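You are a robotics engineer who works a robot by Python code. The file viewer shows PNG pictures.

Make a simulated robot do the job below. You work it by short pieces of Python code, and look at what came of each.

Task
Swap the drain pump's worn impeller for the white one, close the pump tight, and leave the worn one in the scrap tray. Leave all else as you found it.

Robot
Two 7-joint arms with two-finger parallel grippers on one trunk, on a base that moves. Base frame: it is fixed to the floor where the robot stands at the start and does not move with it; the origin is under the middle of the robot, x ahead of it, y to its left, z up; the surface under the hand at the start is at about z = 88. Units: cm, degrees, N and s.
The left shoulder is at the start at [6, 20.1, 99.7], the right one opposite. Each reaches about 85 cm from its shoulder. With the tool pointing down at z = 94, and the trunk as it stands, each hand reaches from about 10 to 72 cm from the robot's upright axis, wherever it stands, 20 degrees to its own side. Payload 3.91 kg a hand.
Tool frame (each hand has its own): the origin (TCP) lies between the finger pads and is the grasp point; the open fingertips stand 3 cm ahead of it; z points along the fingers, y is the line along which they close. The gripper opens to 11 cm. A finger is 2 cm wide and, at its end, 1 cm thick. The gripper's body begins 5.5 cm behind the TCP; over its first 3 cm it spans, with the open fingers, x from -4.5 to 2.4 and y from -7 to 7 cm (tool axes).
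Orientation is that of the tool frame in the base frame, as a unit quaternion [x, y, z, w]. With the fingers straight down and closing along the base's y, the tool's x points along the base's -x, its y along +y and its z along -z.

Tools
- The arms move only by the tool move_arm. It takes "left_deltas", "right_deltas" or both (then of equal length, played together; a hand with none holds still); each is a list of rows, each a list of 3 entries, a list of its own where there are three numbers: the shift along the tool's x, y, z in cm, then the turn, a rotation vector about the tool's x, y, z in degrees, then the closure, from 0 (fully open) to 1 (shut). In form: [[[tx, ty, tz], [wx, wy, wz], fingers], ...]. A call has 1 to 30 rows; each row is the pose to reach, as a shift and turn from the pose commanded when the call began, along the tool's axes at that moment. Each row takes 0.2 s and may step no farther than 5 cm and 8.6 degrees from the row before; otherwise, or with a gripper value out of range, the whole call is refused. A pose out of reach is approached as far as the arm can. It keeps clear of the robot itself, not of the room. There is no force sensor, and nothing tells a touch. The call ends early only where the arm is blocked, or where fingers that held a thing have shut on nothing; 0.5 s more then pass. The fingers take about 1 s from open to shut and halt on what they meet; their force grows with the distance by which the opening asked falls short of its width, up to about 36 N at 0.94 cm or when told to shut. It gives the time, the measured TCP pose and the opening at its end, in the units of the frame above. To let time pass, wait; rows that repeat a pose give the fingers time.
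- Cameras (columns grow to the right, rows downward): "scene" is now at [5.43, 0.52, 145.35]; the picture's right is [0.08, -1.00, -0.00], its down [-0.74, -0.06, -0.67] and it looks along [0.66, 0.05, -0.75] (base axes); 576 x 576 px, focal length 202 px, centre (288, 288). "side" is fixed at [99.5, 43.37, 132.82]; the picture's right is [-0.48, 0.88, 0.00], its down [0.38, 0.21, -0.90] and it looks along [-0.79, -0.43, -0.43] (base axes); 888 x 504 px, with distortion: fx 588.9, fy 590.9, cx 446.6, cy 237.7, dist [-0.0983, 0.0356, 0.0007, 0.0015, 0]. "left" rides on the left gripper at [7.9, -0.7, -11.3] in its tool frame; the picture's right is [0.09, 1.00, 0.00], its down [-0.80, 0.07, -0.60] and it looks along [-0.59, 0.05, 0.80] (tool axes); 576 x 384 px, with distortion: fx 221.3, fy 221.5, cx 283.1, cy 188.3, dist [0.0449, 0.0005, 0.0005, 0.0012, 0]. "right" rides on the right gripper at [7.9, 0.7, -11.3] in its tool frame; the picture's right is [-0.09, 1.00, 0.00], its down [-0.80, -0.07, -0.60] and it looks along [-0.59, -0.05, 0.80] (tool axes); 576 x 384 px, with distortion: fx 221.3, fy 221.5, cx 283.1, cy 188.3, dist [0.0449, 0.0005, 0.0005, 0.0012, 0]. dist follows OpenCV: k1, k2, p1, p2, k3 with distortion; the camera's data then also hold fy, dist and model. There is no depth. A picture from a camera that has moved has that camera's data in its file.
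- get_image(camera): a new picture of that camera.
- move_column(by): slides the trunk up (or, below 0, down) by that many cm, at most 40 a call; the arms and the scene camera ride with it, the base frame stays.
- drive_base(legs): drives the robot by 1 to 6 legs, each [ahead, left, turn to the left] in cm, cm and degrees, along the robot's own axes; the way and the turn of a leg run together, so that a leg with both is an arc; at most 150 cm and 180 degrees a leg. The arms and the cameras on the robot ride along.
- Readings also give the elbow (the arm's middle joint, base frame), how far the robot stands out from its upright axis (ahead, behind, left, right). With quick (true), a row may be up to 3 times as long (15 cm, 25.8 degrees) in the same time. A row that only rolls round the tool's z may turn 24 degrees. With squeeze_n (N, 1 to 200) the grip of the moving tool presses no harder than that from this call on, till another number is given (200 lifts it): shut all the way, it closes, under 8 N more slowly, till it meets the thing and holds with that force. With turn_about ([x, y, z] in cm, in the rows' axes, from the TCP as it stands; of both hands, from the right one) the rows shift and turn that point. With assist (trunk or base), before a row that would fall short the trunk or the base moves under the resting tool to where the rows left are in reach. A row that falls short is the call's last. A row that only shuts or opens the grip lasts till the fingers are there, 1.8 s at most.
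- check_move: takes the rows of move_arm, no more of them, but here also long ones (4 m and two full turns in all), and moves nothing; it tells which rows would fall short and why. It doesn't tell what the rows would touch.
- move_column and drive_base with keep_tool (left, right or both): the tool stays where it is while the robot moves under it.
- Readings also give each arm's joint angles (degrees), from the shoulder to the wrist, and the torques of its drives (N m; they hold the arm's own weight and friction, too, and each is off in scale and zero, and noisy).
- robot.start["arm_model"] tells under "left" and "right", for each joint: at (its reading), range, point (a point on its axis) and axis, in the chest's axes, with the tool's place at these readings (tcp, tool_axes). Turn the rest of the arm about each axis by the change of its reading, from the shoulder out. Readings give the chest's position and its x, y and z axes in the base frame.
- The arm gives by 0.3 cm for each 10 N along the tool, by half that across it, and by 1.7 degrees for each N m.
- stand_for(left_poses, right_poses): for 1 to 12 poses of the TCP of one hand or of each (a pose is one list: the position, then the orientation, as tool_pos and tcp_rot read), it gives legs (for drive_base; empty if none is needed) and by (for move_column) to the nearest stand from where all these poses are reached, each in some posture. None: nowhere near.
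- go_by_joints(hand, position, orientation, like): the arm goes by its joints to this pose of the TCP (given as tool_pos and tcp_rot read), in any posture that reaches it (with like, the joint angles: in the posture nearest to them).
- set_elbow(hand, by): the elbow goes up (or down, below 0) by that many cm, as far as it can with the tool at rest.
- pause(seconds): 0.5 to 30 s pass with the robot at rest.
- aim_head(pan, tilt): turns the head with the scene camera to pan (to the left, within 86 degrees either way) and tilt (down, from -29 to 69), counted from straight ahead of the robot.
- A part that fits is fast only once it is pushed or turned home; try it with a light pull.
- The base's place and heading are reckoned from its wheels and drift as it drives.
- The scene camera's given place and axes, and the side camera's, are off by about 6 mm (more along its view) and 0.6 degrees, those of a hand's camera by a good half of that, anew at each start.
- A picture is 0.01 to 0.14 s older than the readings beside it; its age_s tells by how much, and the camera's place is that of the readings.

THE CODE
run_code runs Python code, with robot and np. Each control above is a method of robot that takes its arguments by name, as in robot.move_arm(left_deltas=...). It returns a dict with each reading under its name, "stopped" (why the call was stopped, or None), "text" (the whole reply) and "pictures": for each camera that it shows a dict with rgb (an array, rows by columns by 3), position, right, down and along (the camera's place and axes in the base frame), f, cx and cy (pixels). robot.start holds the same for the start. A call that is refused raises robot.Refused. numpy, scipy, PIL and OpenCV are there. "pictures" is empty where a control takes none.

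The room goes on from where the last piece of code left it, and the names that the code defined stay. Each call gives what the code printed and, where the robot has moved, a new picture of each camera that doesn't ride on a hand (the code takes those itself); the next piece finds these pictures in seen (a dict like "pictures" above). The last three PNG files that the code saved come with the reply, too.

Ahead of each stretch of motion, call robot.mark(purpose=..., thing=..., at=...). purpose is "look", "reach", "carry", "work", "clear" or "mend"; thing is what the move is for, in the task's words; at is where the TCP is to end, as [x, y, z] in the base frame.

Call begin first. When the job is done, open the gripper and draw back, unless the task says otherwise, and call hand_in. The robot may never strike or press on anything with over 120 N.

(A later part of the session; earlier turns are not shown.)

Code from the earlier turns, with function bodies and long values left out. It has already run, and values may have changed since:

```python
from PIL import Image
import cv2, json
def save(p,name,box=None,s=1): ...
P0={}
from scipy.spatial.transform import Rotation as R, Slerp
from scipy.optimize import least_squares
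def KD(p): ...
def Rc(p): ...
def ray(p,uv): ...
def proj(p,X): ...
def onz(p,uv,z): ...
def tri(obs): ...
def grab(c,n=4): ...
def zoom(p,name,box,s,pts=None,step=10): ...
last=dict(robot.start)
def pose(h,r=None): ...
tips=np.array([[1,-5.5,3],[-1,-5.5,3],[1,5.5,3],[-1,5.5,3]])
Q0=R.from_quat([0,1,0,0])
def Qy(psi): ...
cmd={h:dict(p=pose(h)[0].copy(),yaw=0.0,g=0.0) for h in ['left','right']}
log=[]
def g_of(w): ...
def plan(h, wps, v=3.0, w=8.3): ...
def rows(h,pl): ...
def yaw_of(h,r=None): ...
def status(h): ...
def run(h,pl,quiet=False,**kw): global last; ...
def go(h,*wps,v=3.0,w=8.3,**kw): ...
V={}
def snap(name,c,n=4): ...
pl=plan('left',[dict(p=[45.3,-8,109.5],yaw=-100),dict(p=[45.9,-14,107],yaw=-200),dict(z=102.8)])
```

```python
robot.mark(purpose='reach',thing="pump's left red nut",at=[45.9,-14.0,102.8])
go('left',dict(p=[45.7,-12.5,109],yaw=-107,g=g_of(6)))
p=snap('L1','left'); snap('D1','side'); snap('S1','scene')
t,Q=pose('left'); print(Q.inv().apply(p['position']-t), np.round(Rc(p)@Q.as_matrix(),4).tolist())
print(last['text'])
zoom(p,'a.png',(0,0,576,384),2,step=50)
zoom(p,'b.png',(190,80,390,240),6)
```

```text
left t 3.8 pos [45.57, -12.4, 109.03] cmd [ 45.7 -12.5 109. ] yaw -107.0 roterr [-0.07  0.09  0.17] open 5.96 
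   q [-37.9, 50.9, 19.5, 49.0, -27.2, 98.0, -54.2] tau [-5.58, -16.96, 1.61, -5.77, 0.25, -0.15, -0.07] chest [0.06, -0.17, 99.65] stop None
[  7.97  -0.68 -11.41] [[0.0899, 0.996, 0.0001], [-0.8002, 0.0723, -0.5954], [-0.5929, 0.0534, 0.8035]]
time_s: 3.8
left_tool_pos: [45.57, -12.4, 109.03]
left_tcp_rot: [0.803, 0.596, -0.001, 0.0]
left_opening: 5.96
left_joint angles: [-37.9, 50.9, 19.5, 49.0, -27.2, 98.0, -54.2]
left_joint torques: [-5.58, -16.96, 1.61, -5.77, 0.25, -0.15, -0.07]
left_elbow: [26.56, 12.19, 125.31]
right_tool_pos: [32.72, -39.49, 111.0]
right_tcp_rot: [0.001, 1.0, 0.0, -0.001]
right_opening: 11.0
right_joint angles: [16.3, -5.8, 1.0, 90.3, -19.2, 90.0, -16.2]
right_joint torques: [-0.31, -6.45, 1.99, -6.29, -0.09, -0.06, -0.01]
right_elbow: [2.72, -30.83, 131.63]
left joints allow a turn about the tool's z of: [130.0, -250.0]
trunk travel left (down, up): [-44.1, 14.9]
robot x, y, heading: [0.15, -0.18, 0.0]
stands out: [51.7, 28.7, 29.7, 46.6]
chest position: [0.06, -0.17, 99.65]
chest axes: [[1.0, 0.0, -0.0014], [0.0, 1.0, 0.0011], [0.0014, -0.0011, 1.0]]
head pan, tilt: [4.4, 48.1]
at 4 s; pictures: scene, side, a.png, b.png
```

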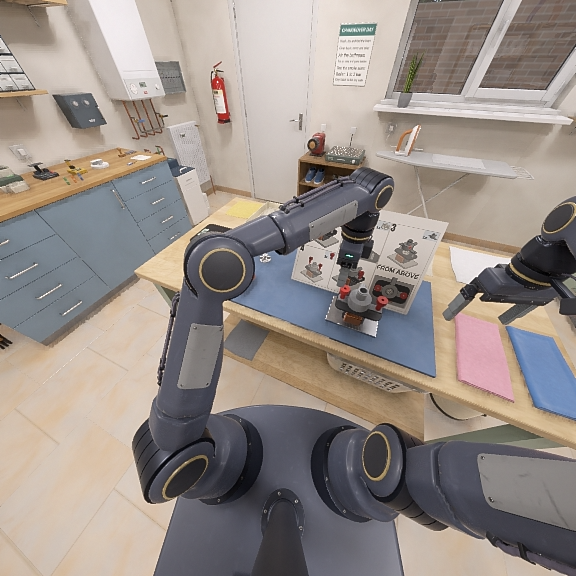

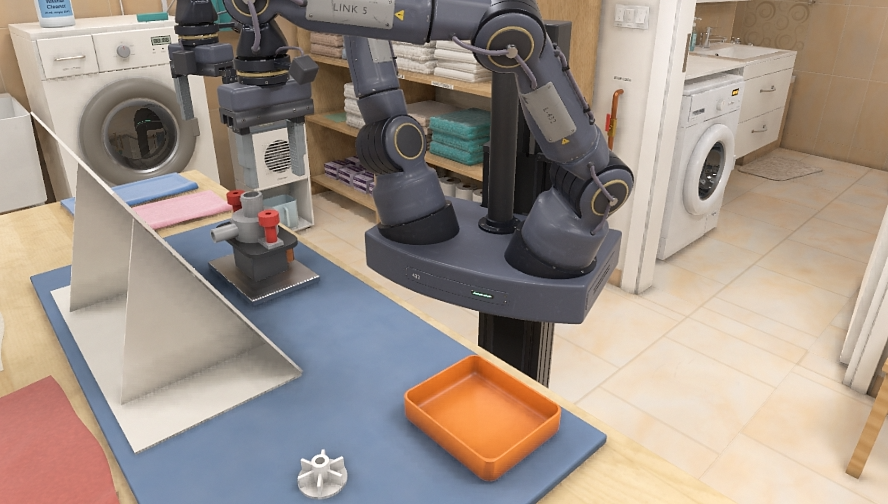

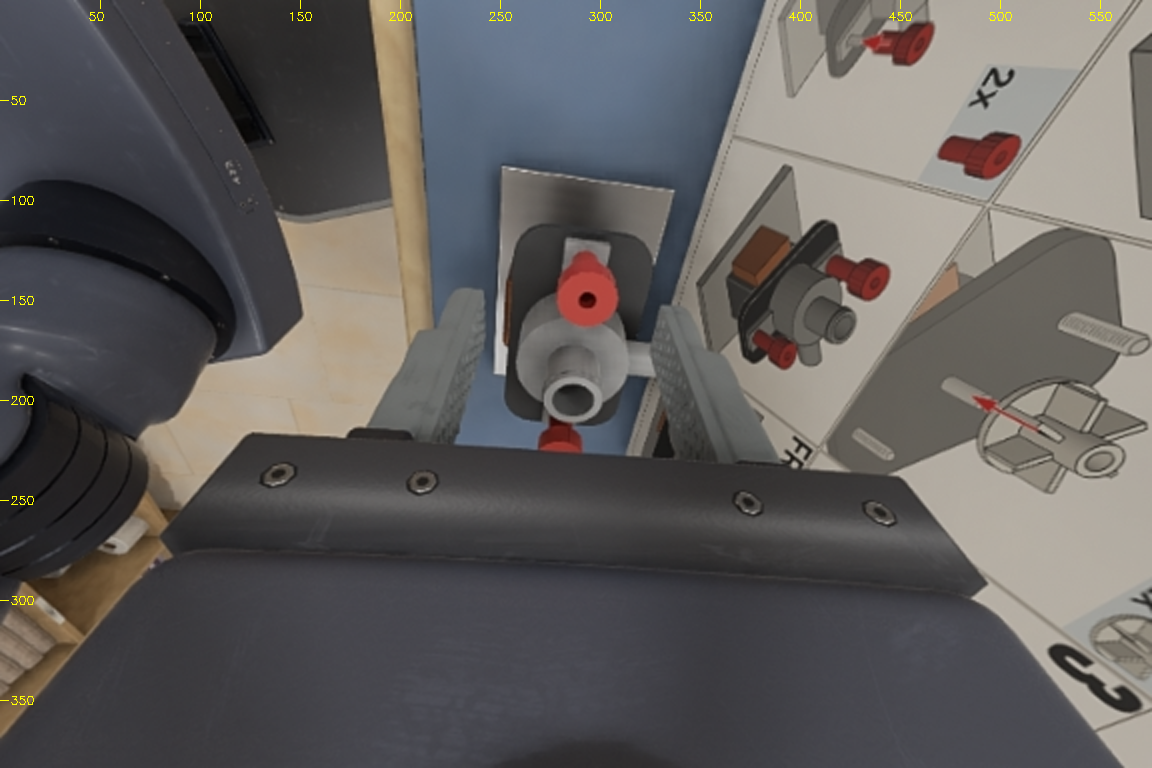

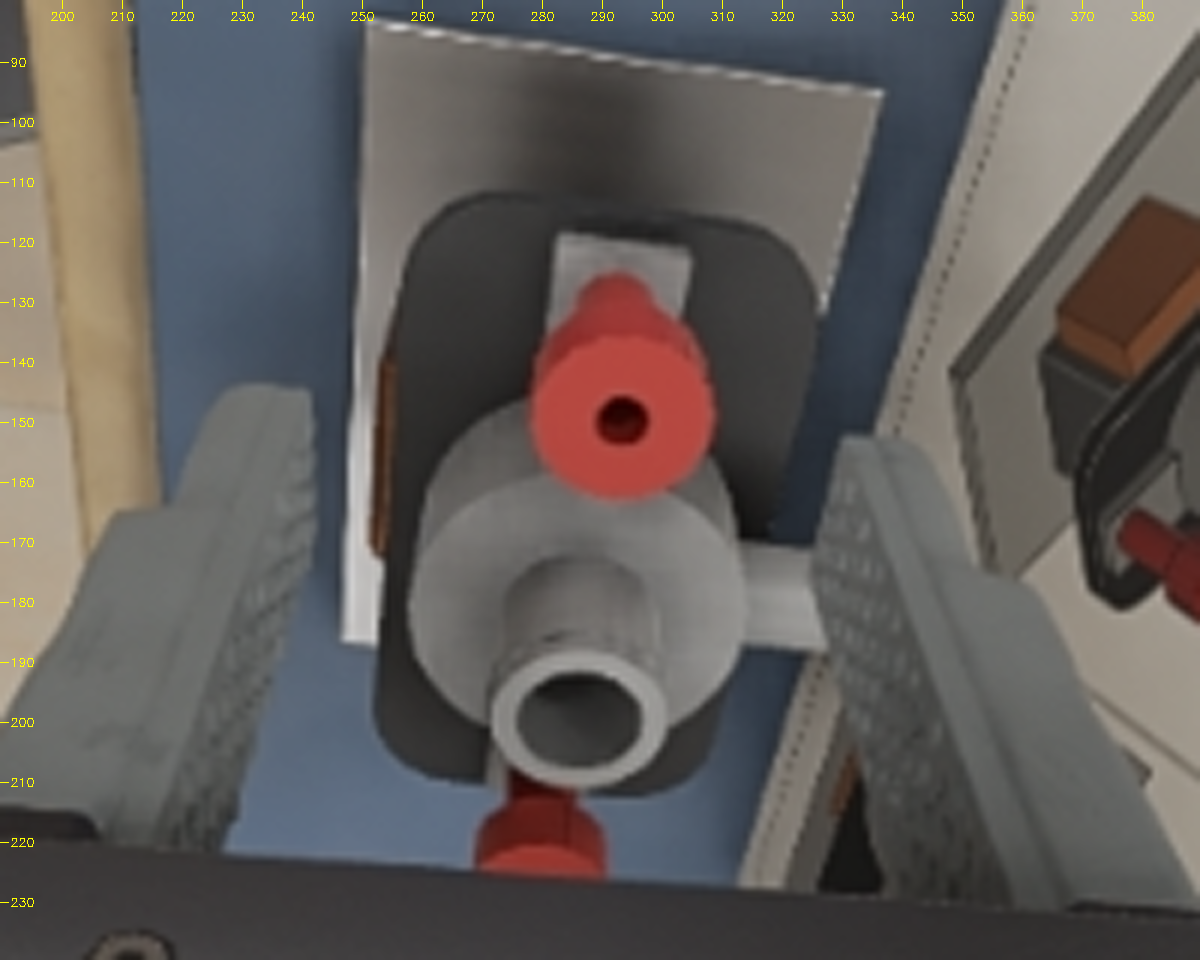

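```python
print(tri([(V['L0'],(133.3,124.8)),(V['L1'],(293.3,149.6))]))
go('left',dict(p=[45.8,-14.0,106.5],yaw=-205,g=g_of(4.0)))
p=snap('L2','left'); snap('D2','side'); snap('S2','scene'); snap('R2','right')
for n in ['L0','L1','L2','R0','R2']:
    p=V[n];h=p['cam']
    t,Q=pose(h,p['r']); print(n,Q.inv().apply(p['position']-t), p['position'], t, p['cmd'][h]['p'],p['position']-Q.apply([7.9,-.7 if h=='left' else .7,-11.3]))
p=V['L2']
zoom(p,'a.png',(0,0,576,384),2,step=50)
zoom(p,'b.png',(220,80,440,240),5)
zoom(V['D2'],'c.png',(195,130,335,310),6)
```

```text
(array([ 46.19, -14.37, 101.06]), [[0.8, 0.1], [-0.1, 0.6]])
left t 6.5 pos [45.74, -13.93, 106.52] cmd [ 45.8 -14.  106.5] yaw -205.0 roterr [0.07 0.34 0.04] open 3.97 
   q [-32.3, 55.8, 34.9, 49.9, -38.8, 98.3, -146.3] tau [-5.67, -18.32, 2.98, -5.37, 0.11, -0.24, -0.09] chest [0.08, -0.19, 99.65] stop None
L0 [  7.73  -0.8  -11.28] [ 36.82  -0.61 122.43] [ 44.53   0.19 111.13] [ 44.53   0.19 111.13] [ 44.7    0.09 111.11]
L1 [  7.97  -0.68 -11.41] [ 47.25  -4.56 120.43] [ 45.57 -12.4  109.03] [ 45.7 -12.5 109. ] [ 45.61 -12.34 109.14]
L2 [  7.97  -0.7  -11.35] [ 53.33 -16.67 117.82] [ 45.74 -13.93 106.52] [ 45.8 -14.  106.5] [ 45.81 -13.96 106.57]
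R0 [  7.72   0.7  -11.29] [ 25.03 -38.77 122.3 ] [ 32.73 -39.49 110.99] [ 32.73 -39.49 110.99] [ 32.91 -39.49 110.98]
R2 [  7.7    0.68 -11.3 ] [ 25.06 -38.82 122.31] [ 32.74 -39.52 110.99] [ 32.73 -39.49 110.99] [ 32.94 -39.54 110.99]
at 6 s; pictures: scene, side, a.png, b.png, c.png
```

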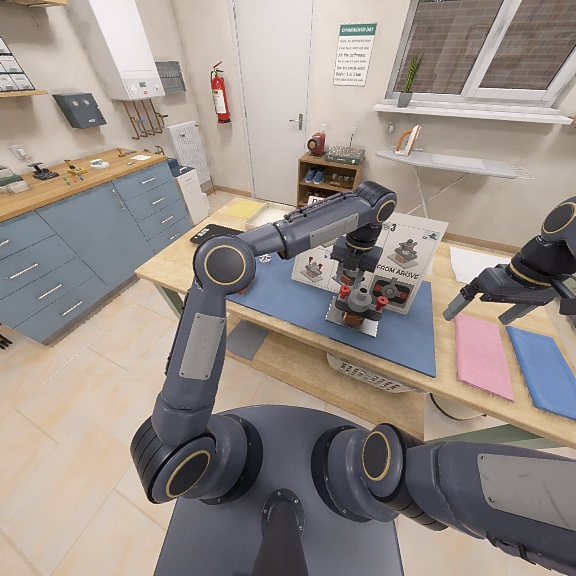

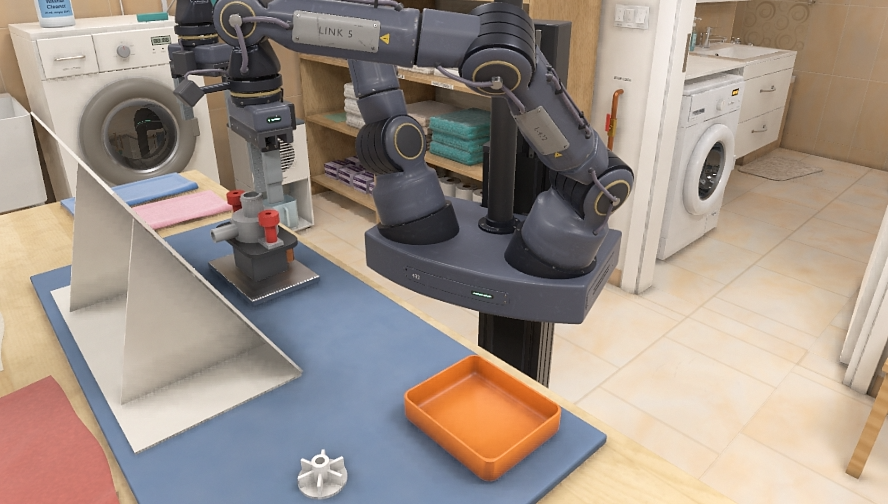

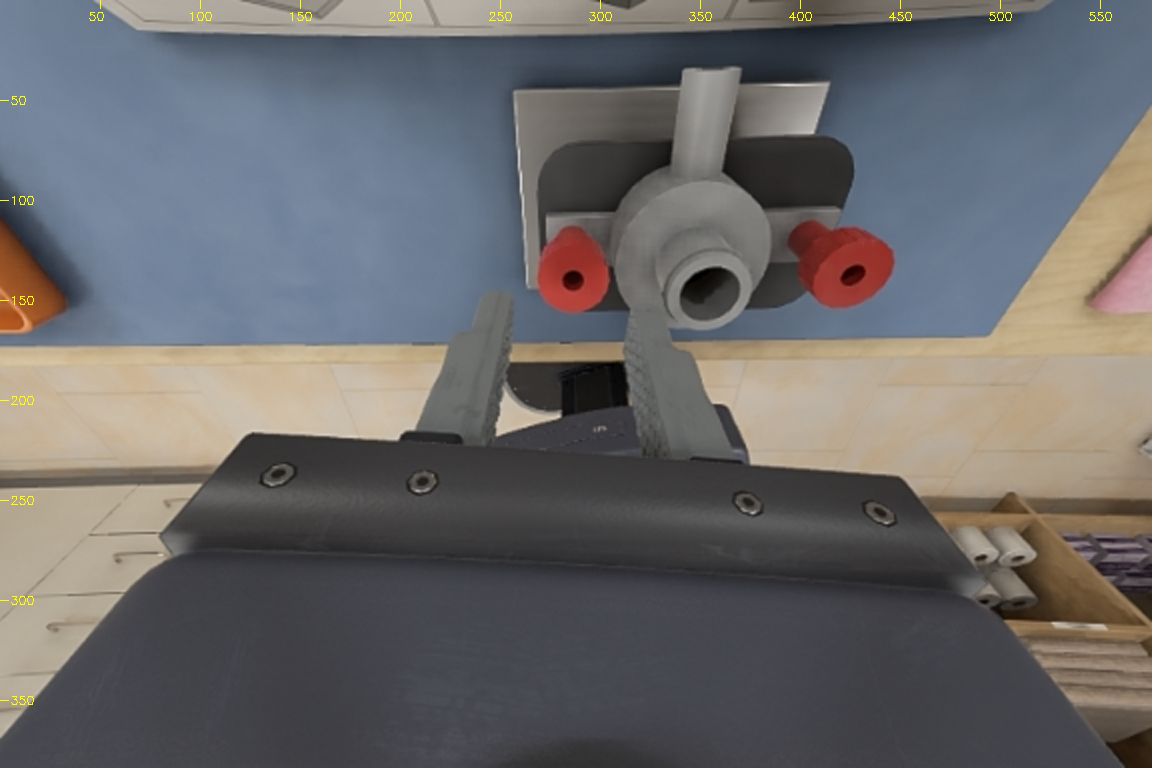

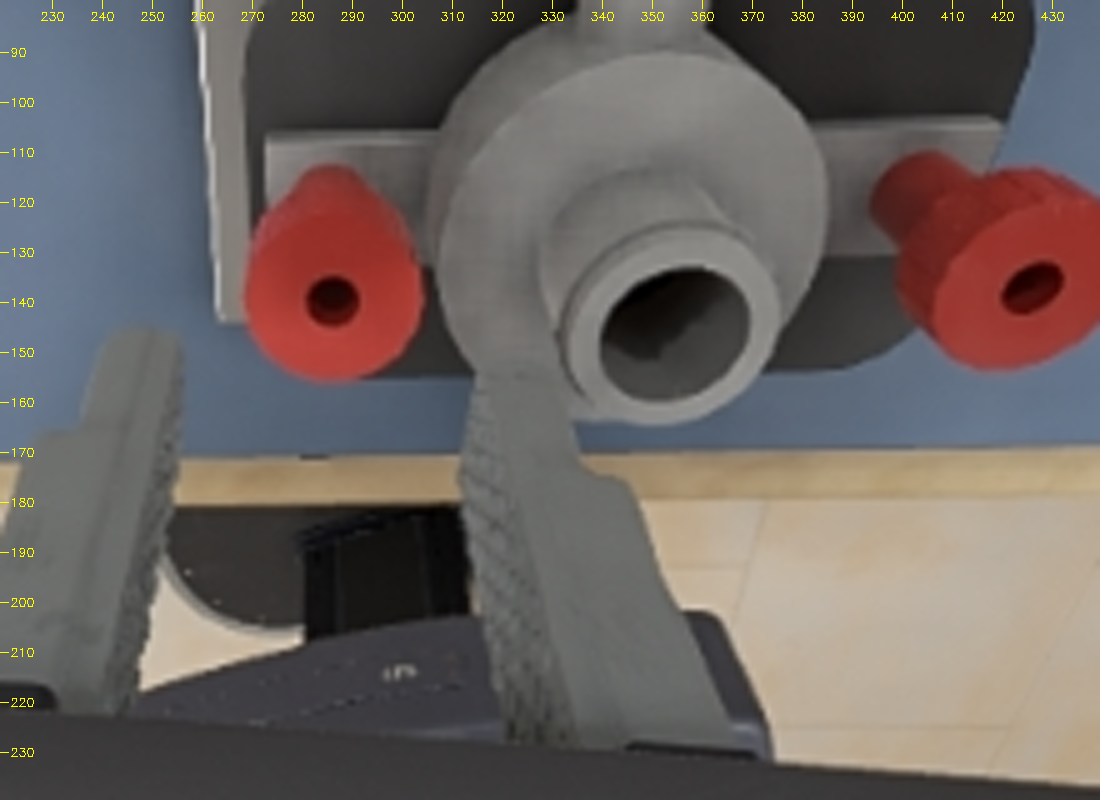

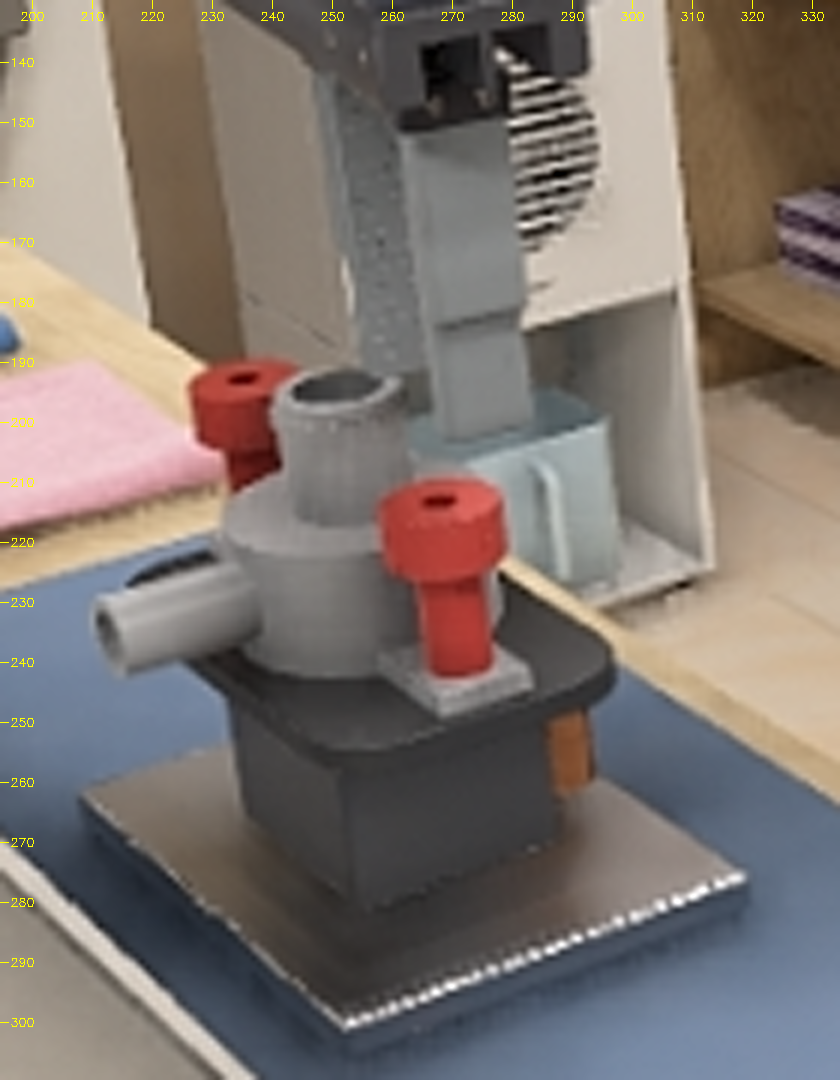

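```python
zoom(V['L2'],'a.png',(245,25,455,185),6)
zoom(V['L0'],'b.png',(0,0,220,165),6)
zoom(V['R0'],'c.png',(345,100,525,230),7)
```

```text
at 6 s; pictures: a.png, b.png, c.png
```

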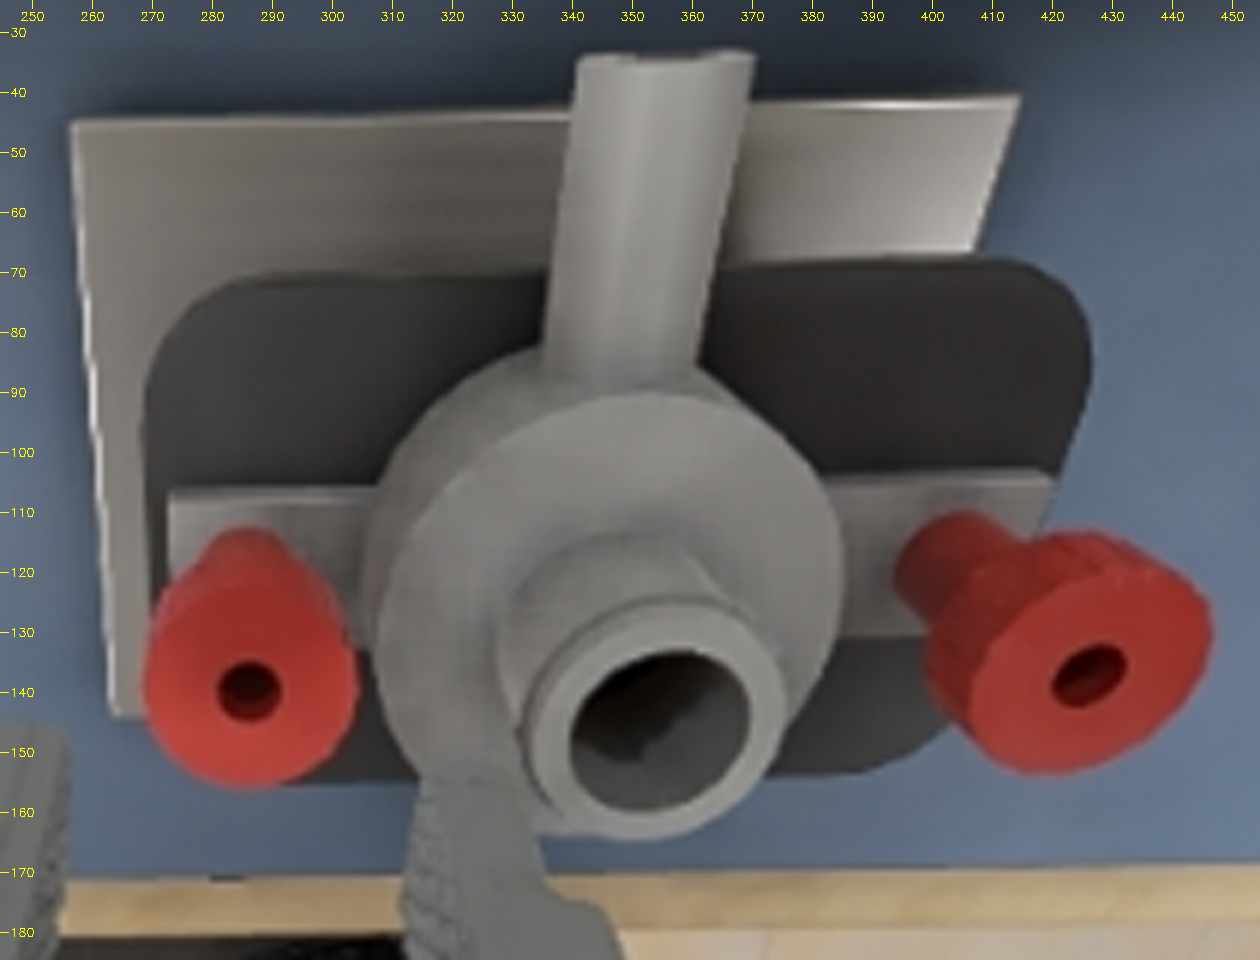

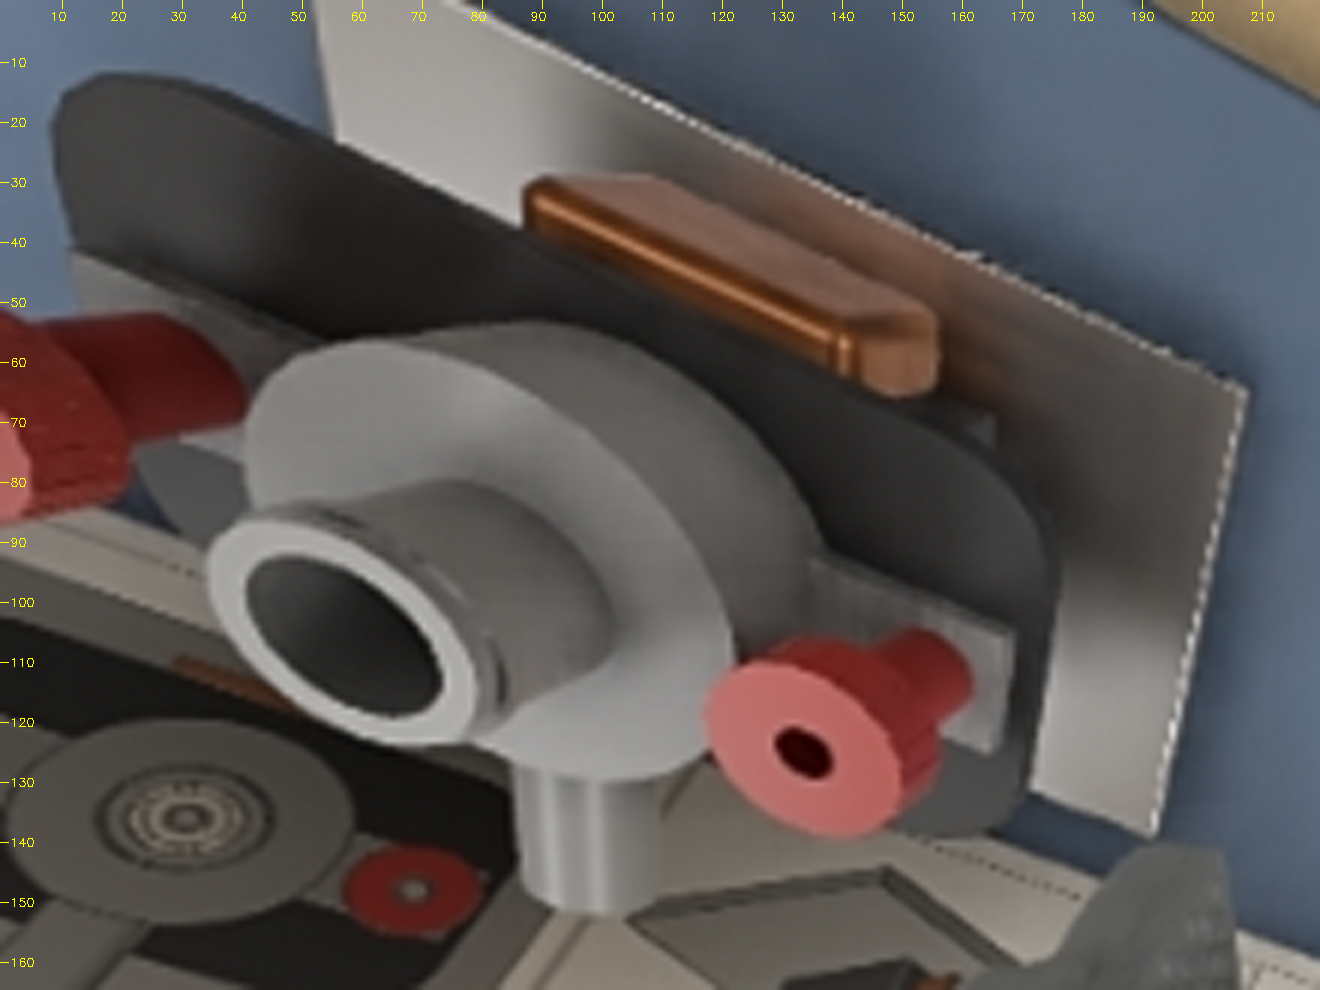

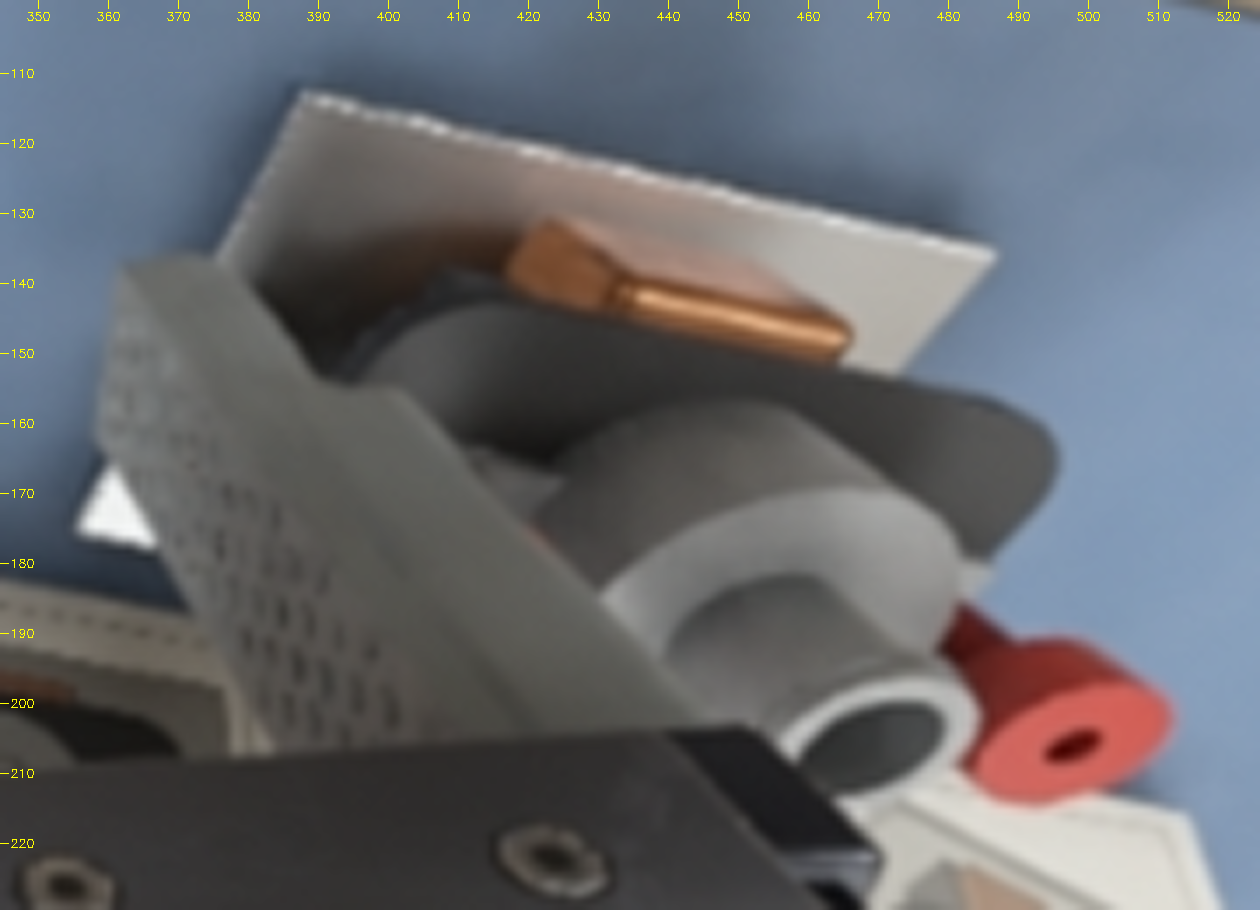

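```python
def z2(box,s): return lambda x,y:(box[0]+(x+.5)/s-.5,box[1]+(y+.5)/s-.5)
OBS=[]
def add(v,f,sig=0.4,**k):
    for n,xy in k.items(): OBS.append((v,n,np.array(f(*xy)),sig))
add('L2',z2((245,25),6),A=(249,691),B=(1089,675),I=(660,731),pFL=(70,120),pFR=(1021,94),pNL=(109,716),eAF=(168,501),eBF=(1054,481))
add('L2',z2((0,0),2),.8,matNR=(992,335))
add('L0',z2((0,0),6),A=(803,752),I=(344,635),pNL=(1249,390),pFL=(1156,836),eAN=(1008,633),eAF=(992,754))
add('L0',z2((0,0),2),.8,matNL=(997,323),cBL=(580,371))
add('R0',z2((345,100),7),A=(1072,746),I=(873,747),pNR=(303,89),pNL=(998,252),pFR=(75,534))
add('R0',z2((0,0),2),.8,matNR=(561,77),cBR=(607,350))
add('R0',z2((340,90),5),.6,cBL=(874,632),W=(1099,840))
add('L1',z2((190,80),6),A=(623,420),I=(579,719),pNL=(367,18),pFL=(884,91),pNR=(341,642),eAN=(557,236),eAF=(692,251))
add('D0',z2((195,130),6),A=(439,501),B=(242,378),I=(338,387),pFL=(346,1026),pNL=(746,877),pFR=(79,796),eAF=(443,699),eAN=(531,675))
add('D0',z2((0,90),2),.8,matNL=(1212,690),cBL=(604,564),W=(639,741),cTR=(62,45))
add('S0',z2((280,185),6),.5,A=(391,622),B=(618,690),I=(502,632),pNL=(272,803),pNR=(575,910),cBL=(68,560),cTR=(1012,228),cBR=(760,778))
add('S0',z2((190,220),8),.6,matNL=(82,548))
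# points fixed to the tool: (view, tool xyz, pixel)
TOBS=[]
def addtips(v,w,f,pp,sig=.7):
    for X,q in zip([[1,-w/2,3],[-1,-w/2,3],[1,w/2,3],[-1,w/2,3]],pp):
        if q: TOBS.append((v,np.array(X,float),np.array(f(*q)),sig))
idn=lambda x,y:(x,y)
addtips('L0',11,idn,[(203.2,140.7),(206.5,165),(365.8,155.2),(357.4,177.7)])
addtips('R0',11,idn,[(202,151.8),(209.8,174.3),(361.6,137.2),(358,162)])
addtips('L1',5.96,z2((190,80),6),[(308,389),(315,535),(841,436),(812,572)])
addtips('L2',3.97,z2((220,80),5),[(180,333),None,(477,370),(459,482)])
M0={'left':np.array([7.9,-.7,-11.3]),'right':np.array([7.9,.7,-11.3])}
RM0={}
RM0['left']=R.from_matrix([Rc(V[n])@pose('left',V[n]['r'])[1].as_matrix() for n in ['L0','L1','L2']]).mean().as_matrix()
mir=np.diag([1,-1,1.]); RM0['right']=np.diag([-1,1,1.])@RM0['left']@mir
print(np.round(RM0['left'],4).tolist())
def toolpose(p,src='cam'):
    h=p['cam']; Qm=Rc(p).T@RM0[h]
    t=p['position']-Qm@M0[h] if src=='cam' else pose(h,p['r'])[0]
    return t,Qm
CAL={c:np.zeros(6) for c in ['left','right','side','scene']}
def cal(p,C=None,src='cam',dv=None):
    C=C or CAL; c=p['cam']; x=C[c]; q=dict(p)
    dR=R.from_rotvec(x[3:],degrees=True).as_matrix()
    M=dR@Rc(p)
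    if c in M0:
        t,Qm=toolpose(p,src); q['position']=t+Qm@(M0[c]+x[:3])
    else: q['position']=p['position']+x[:3]
    if dv is not None:
        q['position']=q['position']+dv[:3]; M=R.from_rotvec(dv[3:],degrees=True).as_matrix()@M
    q['right'],q['down'],q['along']=M
    return q
def toolcam(h,C=None):
    C=C or CAL; x=C[h]; q=dict(P0[h]); q['position']=M0[h]+x[:3]
    q['right'],q['down'],q['along']=R.from_rotvec(x[3:],degrees=True).as_matrix()@RM0[h]; return q
def BA(src='cam',usetips=True,sv=(.04,.08),verbose=True):
    names=sorted({o[1] for o in OBS if sum(k[1]==o[1] for k in OBS)>1}); cams=list(CAL)
    views=sorted({o[0] for o in OBS if V[o[0]]['cam'] in M0})
    X0=[tri([(V[v],uv) for v,n,uv,s in OBS if n==m])[0] for m in names]
    def un(x):
        C={c:x[6*i:6*i+6] for i,c in enumerate(cams)}; k=24
        DV={v:x[k+6*i:k+6*i+6] for i,v in enumerate(views)}; k+=6*len(views)
        return C,DV,{n:x[k+3*i:k+3*i+3] for i,n in enumerate(names)}
    def f(x,rep=False):
        C,DV,PT=un(x); r=[]
        for v in sorted({o[0] for o in OBS}):
            oo=[o for o in OBS if o[0]==v and o[1] in PT]
            if not oo: continue
            e=proj(cal(V[v],C,src,DV.get(v)),[PT[o[1]] for o in oo])-np.array([o[2] for o in oo])
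            r+=list((e/np.array([o[3] for o in oo])[:,None]).ravel())
            if rep: print(v,{o[1]:np.round(k,1).tolist() for o,k in zip(oo,e)},DV.get(v))
        for h in M0:
            oo=[o for o in TOBS if V[o[0]]['cam']==h]
            e=proj(toolcam(h,C),[o[1] for o in oo])-np.array([o[2] for o in oo])
            if usetips: r+=list((e/np.array([o[3] for o in oo])[:,None]).ravel())
            if rep: print('tips',h,np.round(e,1).tolist())
        for c in cams: r+=list(C[c]/(np.array([.35]*3+[.35]*3) if c in M0 else np.array([.7]*3+[.6]*3)))
        for v in views: r+=list(DV[v]/np.array([sv[0]]*3+[sv[1]]*3))
        return np.array(r)
    s=least_squares(f,np.r_[np.zeros(24+6*len(views)),np.ravel(X0)],loss='soft_l1',f_scale=1.5)
    C,DV,PT=un(s.x)
    print(src,usetips,'cost',round(s.cost,1),C)
    if verbose: f(s.x,True); print(PT)
    else: print({k:PT[k] for k in 'ABI'})
    return C,DV,PT
BA('tcp',False,verbose=False);BA('tcp',True,verbose=False);BA('cam',False,verbose=False)
CAL,DV,PT=BA('cam',True)
```

```text
[[0.0883, 0.9961, 0.0001], [-0.8004, 0.071, -0.5953], [-0.593, 0.0525, 0.8035]]
tcp False cost 17.2 {'left': array([-0.17, -0.11,  0.27, -0.06, -0.06,  0.18]), 'right': array([-0.33,  0.05, -0.13, -0.22,  0.04, -0.57]), 'side': array([ 0.2 ,  0.14, -0.09, -0.32,  0.01, -0.1 ]), 'scene': array([-0.65, -0.43,  0.61,  0.11, -0.52,  0.41])}
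{'A': array([ 46.06, -14.22, 101.13]), 'B': array([ 42.57, -24.4 , 101.17]), 'I': array([ 44.43, -18.93, 102.53])}
tcp True cost 36.6 {'left': array([-0.22, -0.1 ,  0.62, -0.12, -0.07,  0.23]), 'right': array([-0.33,  0.09,  0.17, -0.19,  0.06, -0.52]), 'side': array([ 0.12,  0.06, -0.36, -0.26, -0.  , -0.09]), 'scene': array([-0.55, -0.42,  0.29,  0.18, -0.53,  0.43])}
{'A': array([ 46.06, -14.21, 100.83]), 'B': array([ 42.59, -24.36, 100.86]), 'I': array([ 44.44, -18.91, 102.22])}
cam False cost 17.6 {'left': array([-0.16, -0.07,  0.26, -0.02, -0.01,  0.06]), 'right': array([-0.27,  0.07, -0.15, -0.24,  0.07, -0.67]), 'side': array([ 0.27, -0.07, -0.15, -0.35, -0.06, -0.17]), 'scene': array([-0.48, -0.41,  0.57,  0.07, -0.6 ,  0.33])}
{'A': array([ 46.16, -14.24, 101.2 ]), 'B': array([ 42.66, -24.39, 101.25]), 'I': array([ 44.51, -18.94, 102.6 ])}
cam True cost 37.3 {'left': array([-0.22, -0.1 ,  0.62, -0.08, -0.09,  0.17]), 'right': array([-0.32,  0.09,  0.16, -0.21,  0.05, -0.54]), 'side': array([ 0.09, -0.08, -0.42, -0.29,  0.01, -0.13]), 'scene': array([-0.38, -0.43,  0.24,  0.15, -0.56,  0.41])}
D0 {'A': [-0.1, 0.0], 'B': [0.3, 0.0], 'I': [-0.2, 0.1], 'pFL': [-0.2, 0.4], 'pNL': [0.4, -0.0], 'pFR': [-0.1, -0.3], 'eAF': [-0.3, -0.1], 'eAN': [0.2, -0.1], 'matNL': [-0.2, 0.2], 'cBL': [0.8, -0.4], 'W': [0.0, -0.0], 'cTR': [0.0, 0.1]} None
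L0 {'A': [0.1, -0.2], 'I': [-0.1, 0.0], 'pNL': [-0.1, -0.0], 'pFL': [-0.5, 0.3], 'eAN': [0.1, -0.1], 'eAF': [0.2, -0.3], 'matNL': [0.4, 0.0], 'cBL': [0.2, 0.9]} [-0.04 -0.01  0.01 -0.03  0.02 -0.02]
L1 {'A': [0.1, -0.2], 'I': [0.1, -0.1], 'pNL': [0.1, -0.3], 'pFL': [-0.1, -0.0], 'pNR': [0.0, 0.0], 'eAN': [0.2, 0.1], 'eAF': [-0.2, 0.5]} [ 0.03 -0.01 -0.    0.   -0.04 -0.02]
L2 {'A': [0.3, -0.1], 'B': [0.1, -0.1], 'I': [-0.2, 0.3], 'pFL': [-0.1, 0.4], 'pFR': [-0.0, -0.2], 'pNL': [0.6, -0.2], 'eAF': [-0.5, -0.1], 'matNR': [-0.3, 0.4]} [ 0.    0.02 -0.01 -0.01  0.01  0.02]
R0 {'A': [0.3, 0.1], 'I': [-0.2, 0.1], 'pNR': [0.0, 0.0], 'pNL': [0.2, 0.2], 'pFR': [0.2, -0.7], 'matNR': [-0.4, 0.3], 'cBR': [-0.0, -0.1], 'cBL': [-0.7, 0.0], 'W': [-0.0, 0.0]} [ 0.    0.    0.   -0.01  0.   -0.03]
S0 {'A': [0.2, -0.2], 'B': [-0.1, -0.2], 'I': [0.0, 0.2], 'pNL': [0.0, 0.1], 'pNR': [-0.0, 0.2], 'cBL': [-0.2, -0.0], 'cTR': [0.0, -0.1], 'cBR': [-0.0, -0.1], 'matNL': [0.1, 0.1]} None
tips left [[-0.1, 0.3], [0.2, 2.1], [0.1, -0.5], [-0.1, 1.1], [0.8, -0.0], [0.2, 1.1], [-0.3, -0.5], [-1.4, 1.3], [1.0, -0.5], [0.0, -3.0], [-1.2, -0.8]]
tips right [[-0.1, -0.6], [0.5, 0.9], [-0.4, -0.7], [0.0, 0.5]]
{'A': array([ 46.16, -14.22, 100.89]), 'B': array([ 42.69, -24.35, 100.93]), 'I': array([ 44.54, -18.91, 102.29]), 'W': array([70.99, 14.33, 91.55]), 'cBL': array([60.01,  2.59, 89.66]), 'cBR': array([ 46.39, -36.97,  89.73]), 'cTR': array([ 60.5 , -41.67, 115.49]), 'eAF': array([ 47.67, -13.42,  96.66]), 'eAN': array([ 45.42, -12.71,  96.49]), 'matNL': array([52.51, 35.94, 88.88]), 'matNR': array([ 26.83, -39.  ,  89.21]), 'pFL': array([ 52.23, -13.21,  90.28]), 'pFR': array([ 47.1 , -28.13,  90.2 ]), 'pNL': array([42.05, -9.69, 90.23]), 'pNR': array([ 36.85, -24.68,  90.24])}
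at 6 s; pictures: none, as the robot has not moved
```

```python
T0=list(TOBS)
def settips(a,e):
    global TOBS
    TOBS=[(v,np.array([np.sign(X[0])*a,X[1]+np.sign(X[1])*e,3]),uv,s) for v,X,uv,s in T0]
for a,e in [(.95,0),(.95,.05),(.95,.1),(.95,.15)]:
    settips(a,e); print(a,e); BA('cam',True,verbose=False)
settips(.95,.08); CAL,DV,PT=BA('cam',True,verbose=False)
def cv_(n): return cal(V[n],CAL,'cam',DV.get(n))
def circ(c,r,z,n=40): 
    a=np.linspace(0,2*np.pi,n,endpoint=False); return np.c_[c[0]+r*np.cos(a),c[1]+r*np.sin(a),np.full(n,z)]
A,B,I=PT['A'],PT['B'],PT['I']
print(np.linalg.norm((A-I)[:2]),np.linalg.norm((B-I)[:2]),np.degrees(np.arctan2(*(A-B)[:2])))
mod=np.vstack([circ(A,1.5,A[2]),circ(A,1.5,A[2]-1.6),circ(A,.8,96.8,20),circ(B,1.5,B[2]),circ(I,1.5,I[2]),circ(I,3.1,99.3,60),circ(I,1.5,99.3),circ(I,3.1,96.3,60)])
zoom(V['L2'],'a.png',(245,65,455,185),6,proj(cv_('L2'),mod))
zoom(V['L0'],'b.png',(0,30,200,165),6,proj(cv_('L0'),mod))
zoom(V['D0'],'c.png',(205,180,305,260),11,proj(cv_('D0'),mod))
```

```text
0.95 0
cam True cost 31.5 {'left': array([-0.25, -0.1 ,  0.62, -0.12, -0.1 ,  0.19]), 'right': array([-0.34,  0.08,  0.17, -0.21,  0.03, -0.53]), 'side': array([ 0.04, -0.1 , -0.43, -0.29,  0.02, -0.13]), 'scene': array([-0.35, -0.43,  0.22,  0.15, -0.56,  0.42])}
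{'A': array([ 46.16, -14.22, 100.91]), 'B': array([ 42.69, -24.33, 100.95]), 'I': array([ 44.54, -18.9 , 102.3 ])}
0.95 0.05
cam True cost 27.9 {'left': array([-0.18, -0.11,  0.52, -0.06, -0.1 ,  0.18]), 'right': array([-0.28,  0.1 ,  0.07, -0.2 ,  0.07, -0.54]), 'side': array([ 0.18, -0.01, -0.31, -0.3 , -0.  , -0.12]), 'scene': array([-0.44, -0.43,  0.36,  0.13, -0.55,  0.42])}
{'A': array([ 46.16, -14.22, 100.97]), 'B': array([ 42.69, -24.37, 101.01]), 'I': array([ 44.53, -18.91, 102.37])}
0.95 0.1
cam True cost 28.5 {'left': array([-0.1 , -0.12,  0.41,  0.01, -0.12,  0.18]), 'right': array([-0.22,  0.11, -0.04, -0.19,  0.12, -0.55]), 'side': array([ 0.31,  0.09, -0.18, -0.31, -0.02, -0.11]), 'scene': array([-0.53, -0.43,  0.5 ,  0.11, -0.54,  0.42])}
{'A': array([ 46.16, -14.22, 101.04]), 'B': array([ 42.68, -24.4 , 101.08]), 'I': array([ 44.53, -18.93, 102.44])}
0.95 0.15
cam True cost 33.2 {'left': array([-0.03, -0.13,  0.3 ,  0.08, -0.13,  0.19]), 'right': array([-0.17,  0.13, -0.15, -0.18,  0.16, -0.55]), 'side': array([ 0.44,  0.19, -0.05, -0.32, -0.03, -0.1 ]), 'scene': array([-0.63, -0.43,  0.64,  0.1 , -0.52,  0.42])}
{'A': array([ 46.16, -14.22, 101.1 ]), 'B': array([ 42.67, -24.44, 101.14]), 'I': array([ 44.52, -18.94, 102.5 ])}
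cam True cost 27.7 {'left': array([-0.13, -0.12,  0.45, -0.02, -0.11,  0.18]), 'right': array([-0.25,  0.11,  0.  , -0.19,  0.1 , -0.55]), 'side': array([ 0.26,  0.05, -0.23, -0.3 , -0.01, -0.12]), 'scene': array([-0.5 , -0.43,  0.44,  0.12, -0.54,  0.42])}
{'A': array([ 46.16, -14.22, 101.01]), 'B': array([ 42.68, -24.39, 101.05]), 'I': array([ 44.53, -18.92, 102.41])}
4.975965645529176 5.772447581829812 18.8904253113887
at 6 s; pictures: a.png, b.png, c.png
```

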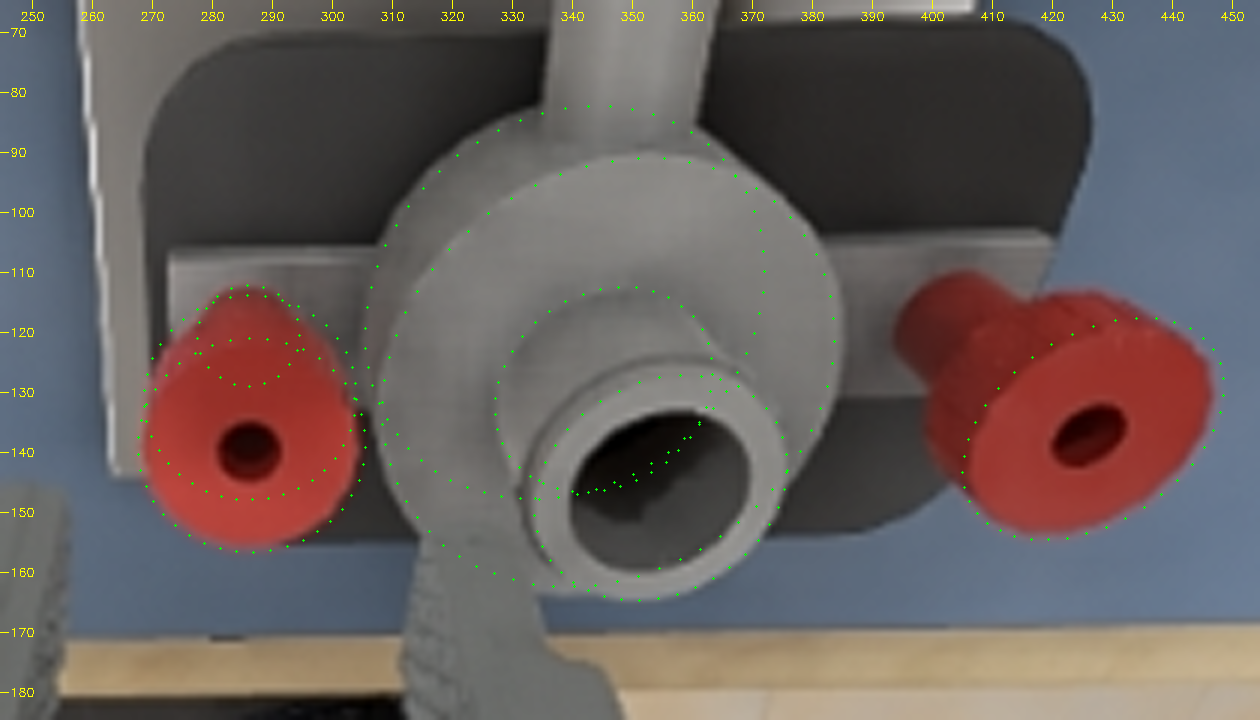

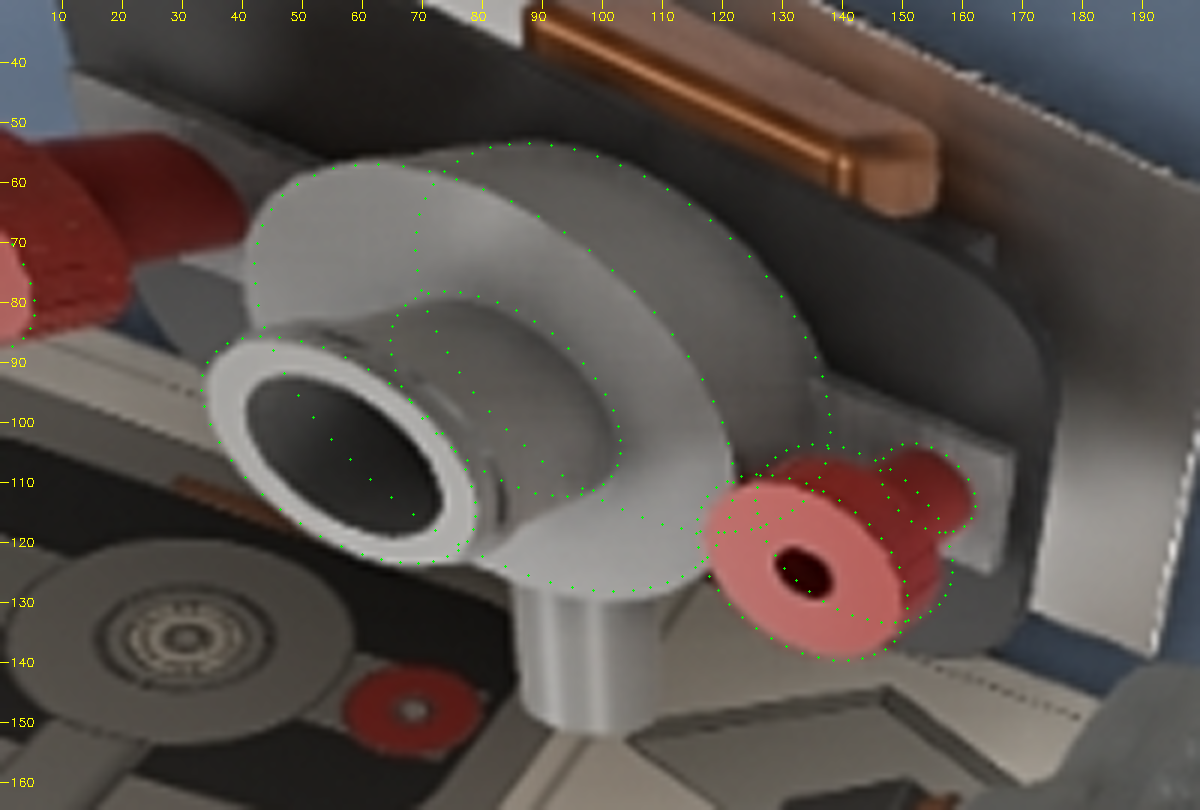

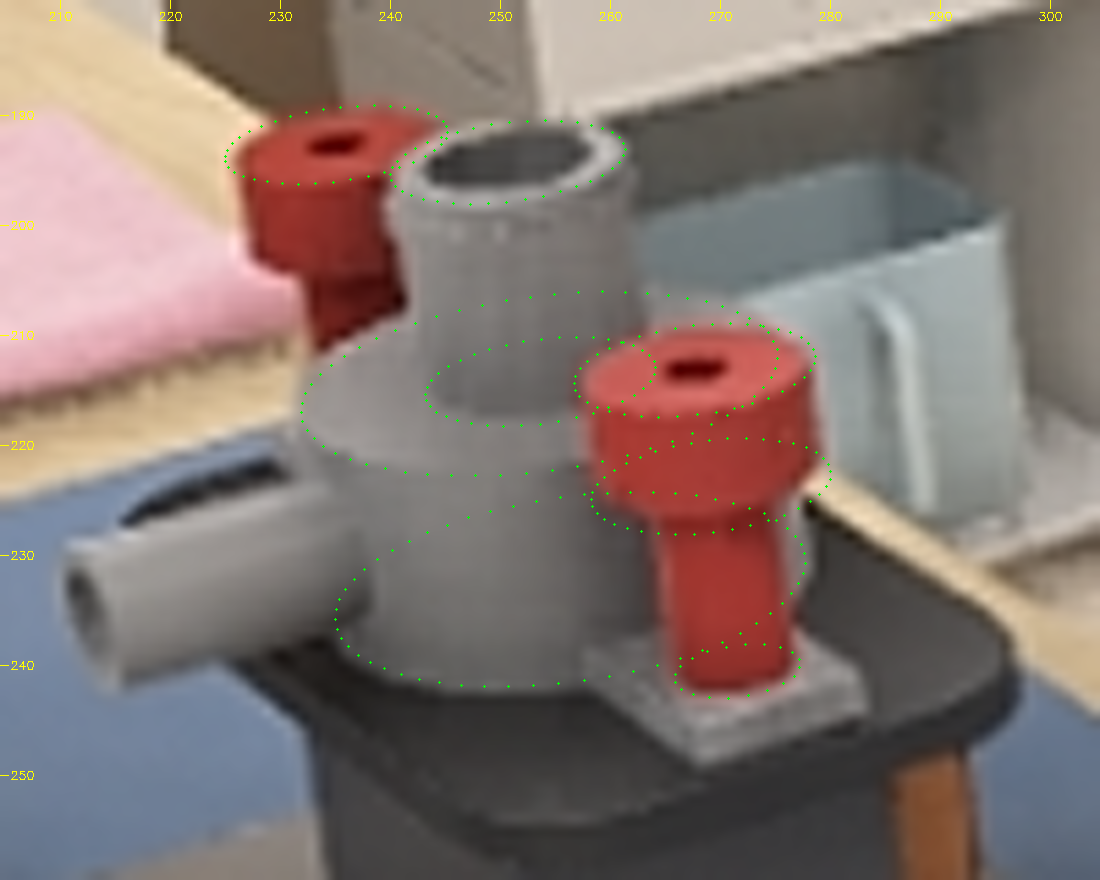

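```python
Axy=[46.13,-14.27]
robot.mark(purpose='reach',thing="pump's left red nut",at=Axy+[102.85])
go('left',dict(p=Axy+[105.6],g=g_of(3.6),n=2),dict(z=102.85,n=3),dict(g=1))
p=snap('L3','left'); snap('D3','side')
def tp(p): return toolpose(p)[0]
print(tp(p))
mod=np.vstack([circ(A,1.4,A[2]),circ(A,.75,96.8,20),circ(B,1.4,B[2]),circ(I,1.45,I[2]),circ(I,3.1,99.3,60),circ(I,3.1,96.3,60)]+[np.linspace(PT[a],PT[b],20) for a,b in [('pNL','pFL'),('pFL','pFR'),('pFR','pNR'),('pNR','pNL')]])
zoom(V['L3'],'a.png',(220,30,480,235),4,proj(cv_('L3'),mod))
zoom(V['D3'],'b.png',(200,160,330,310),7,proj(cv_('D3'),mod))
```

```text
left t 8.5 pos [46.11, -14.18, 102.92] cmd [ 46.13 -14.27 102.85] yaw -205.0 roterr [ 0.11 -0.02 -0.18] open 2.67 
   q [-30.6, 56.8, 34.3, 55.1, -39.4, 92.7, -144.9] tau [-5.26, -18.13, 2.7, -4.88, -0.12, -0.11, -0.06] chest [0.07, -0.19, 99.65] stop None
[ 46.08 -14.2  102.78]
at 9 s; pictures: scene, side, a.png, b.png
```

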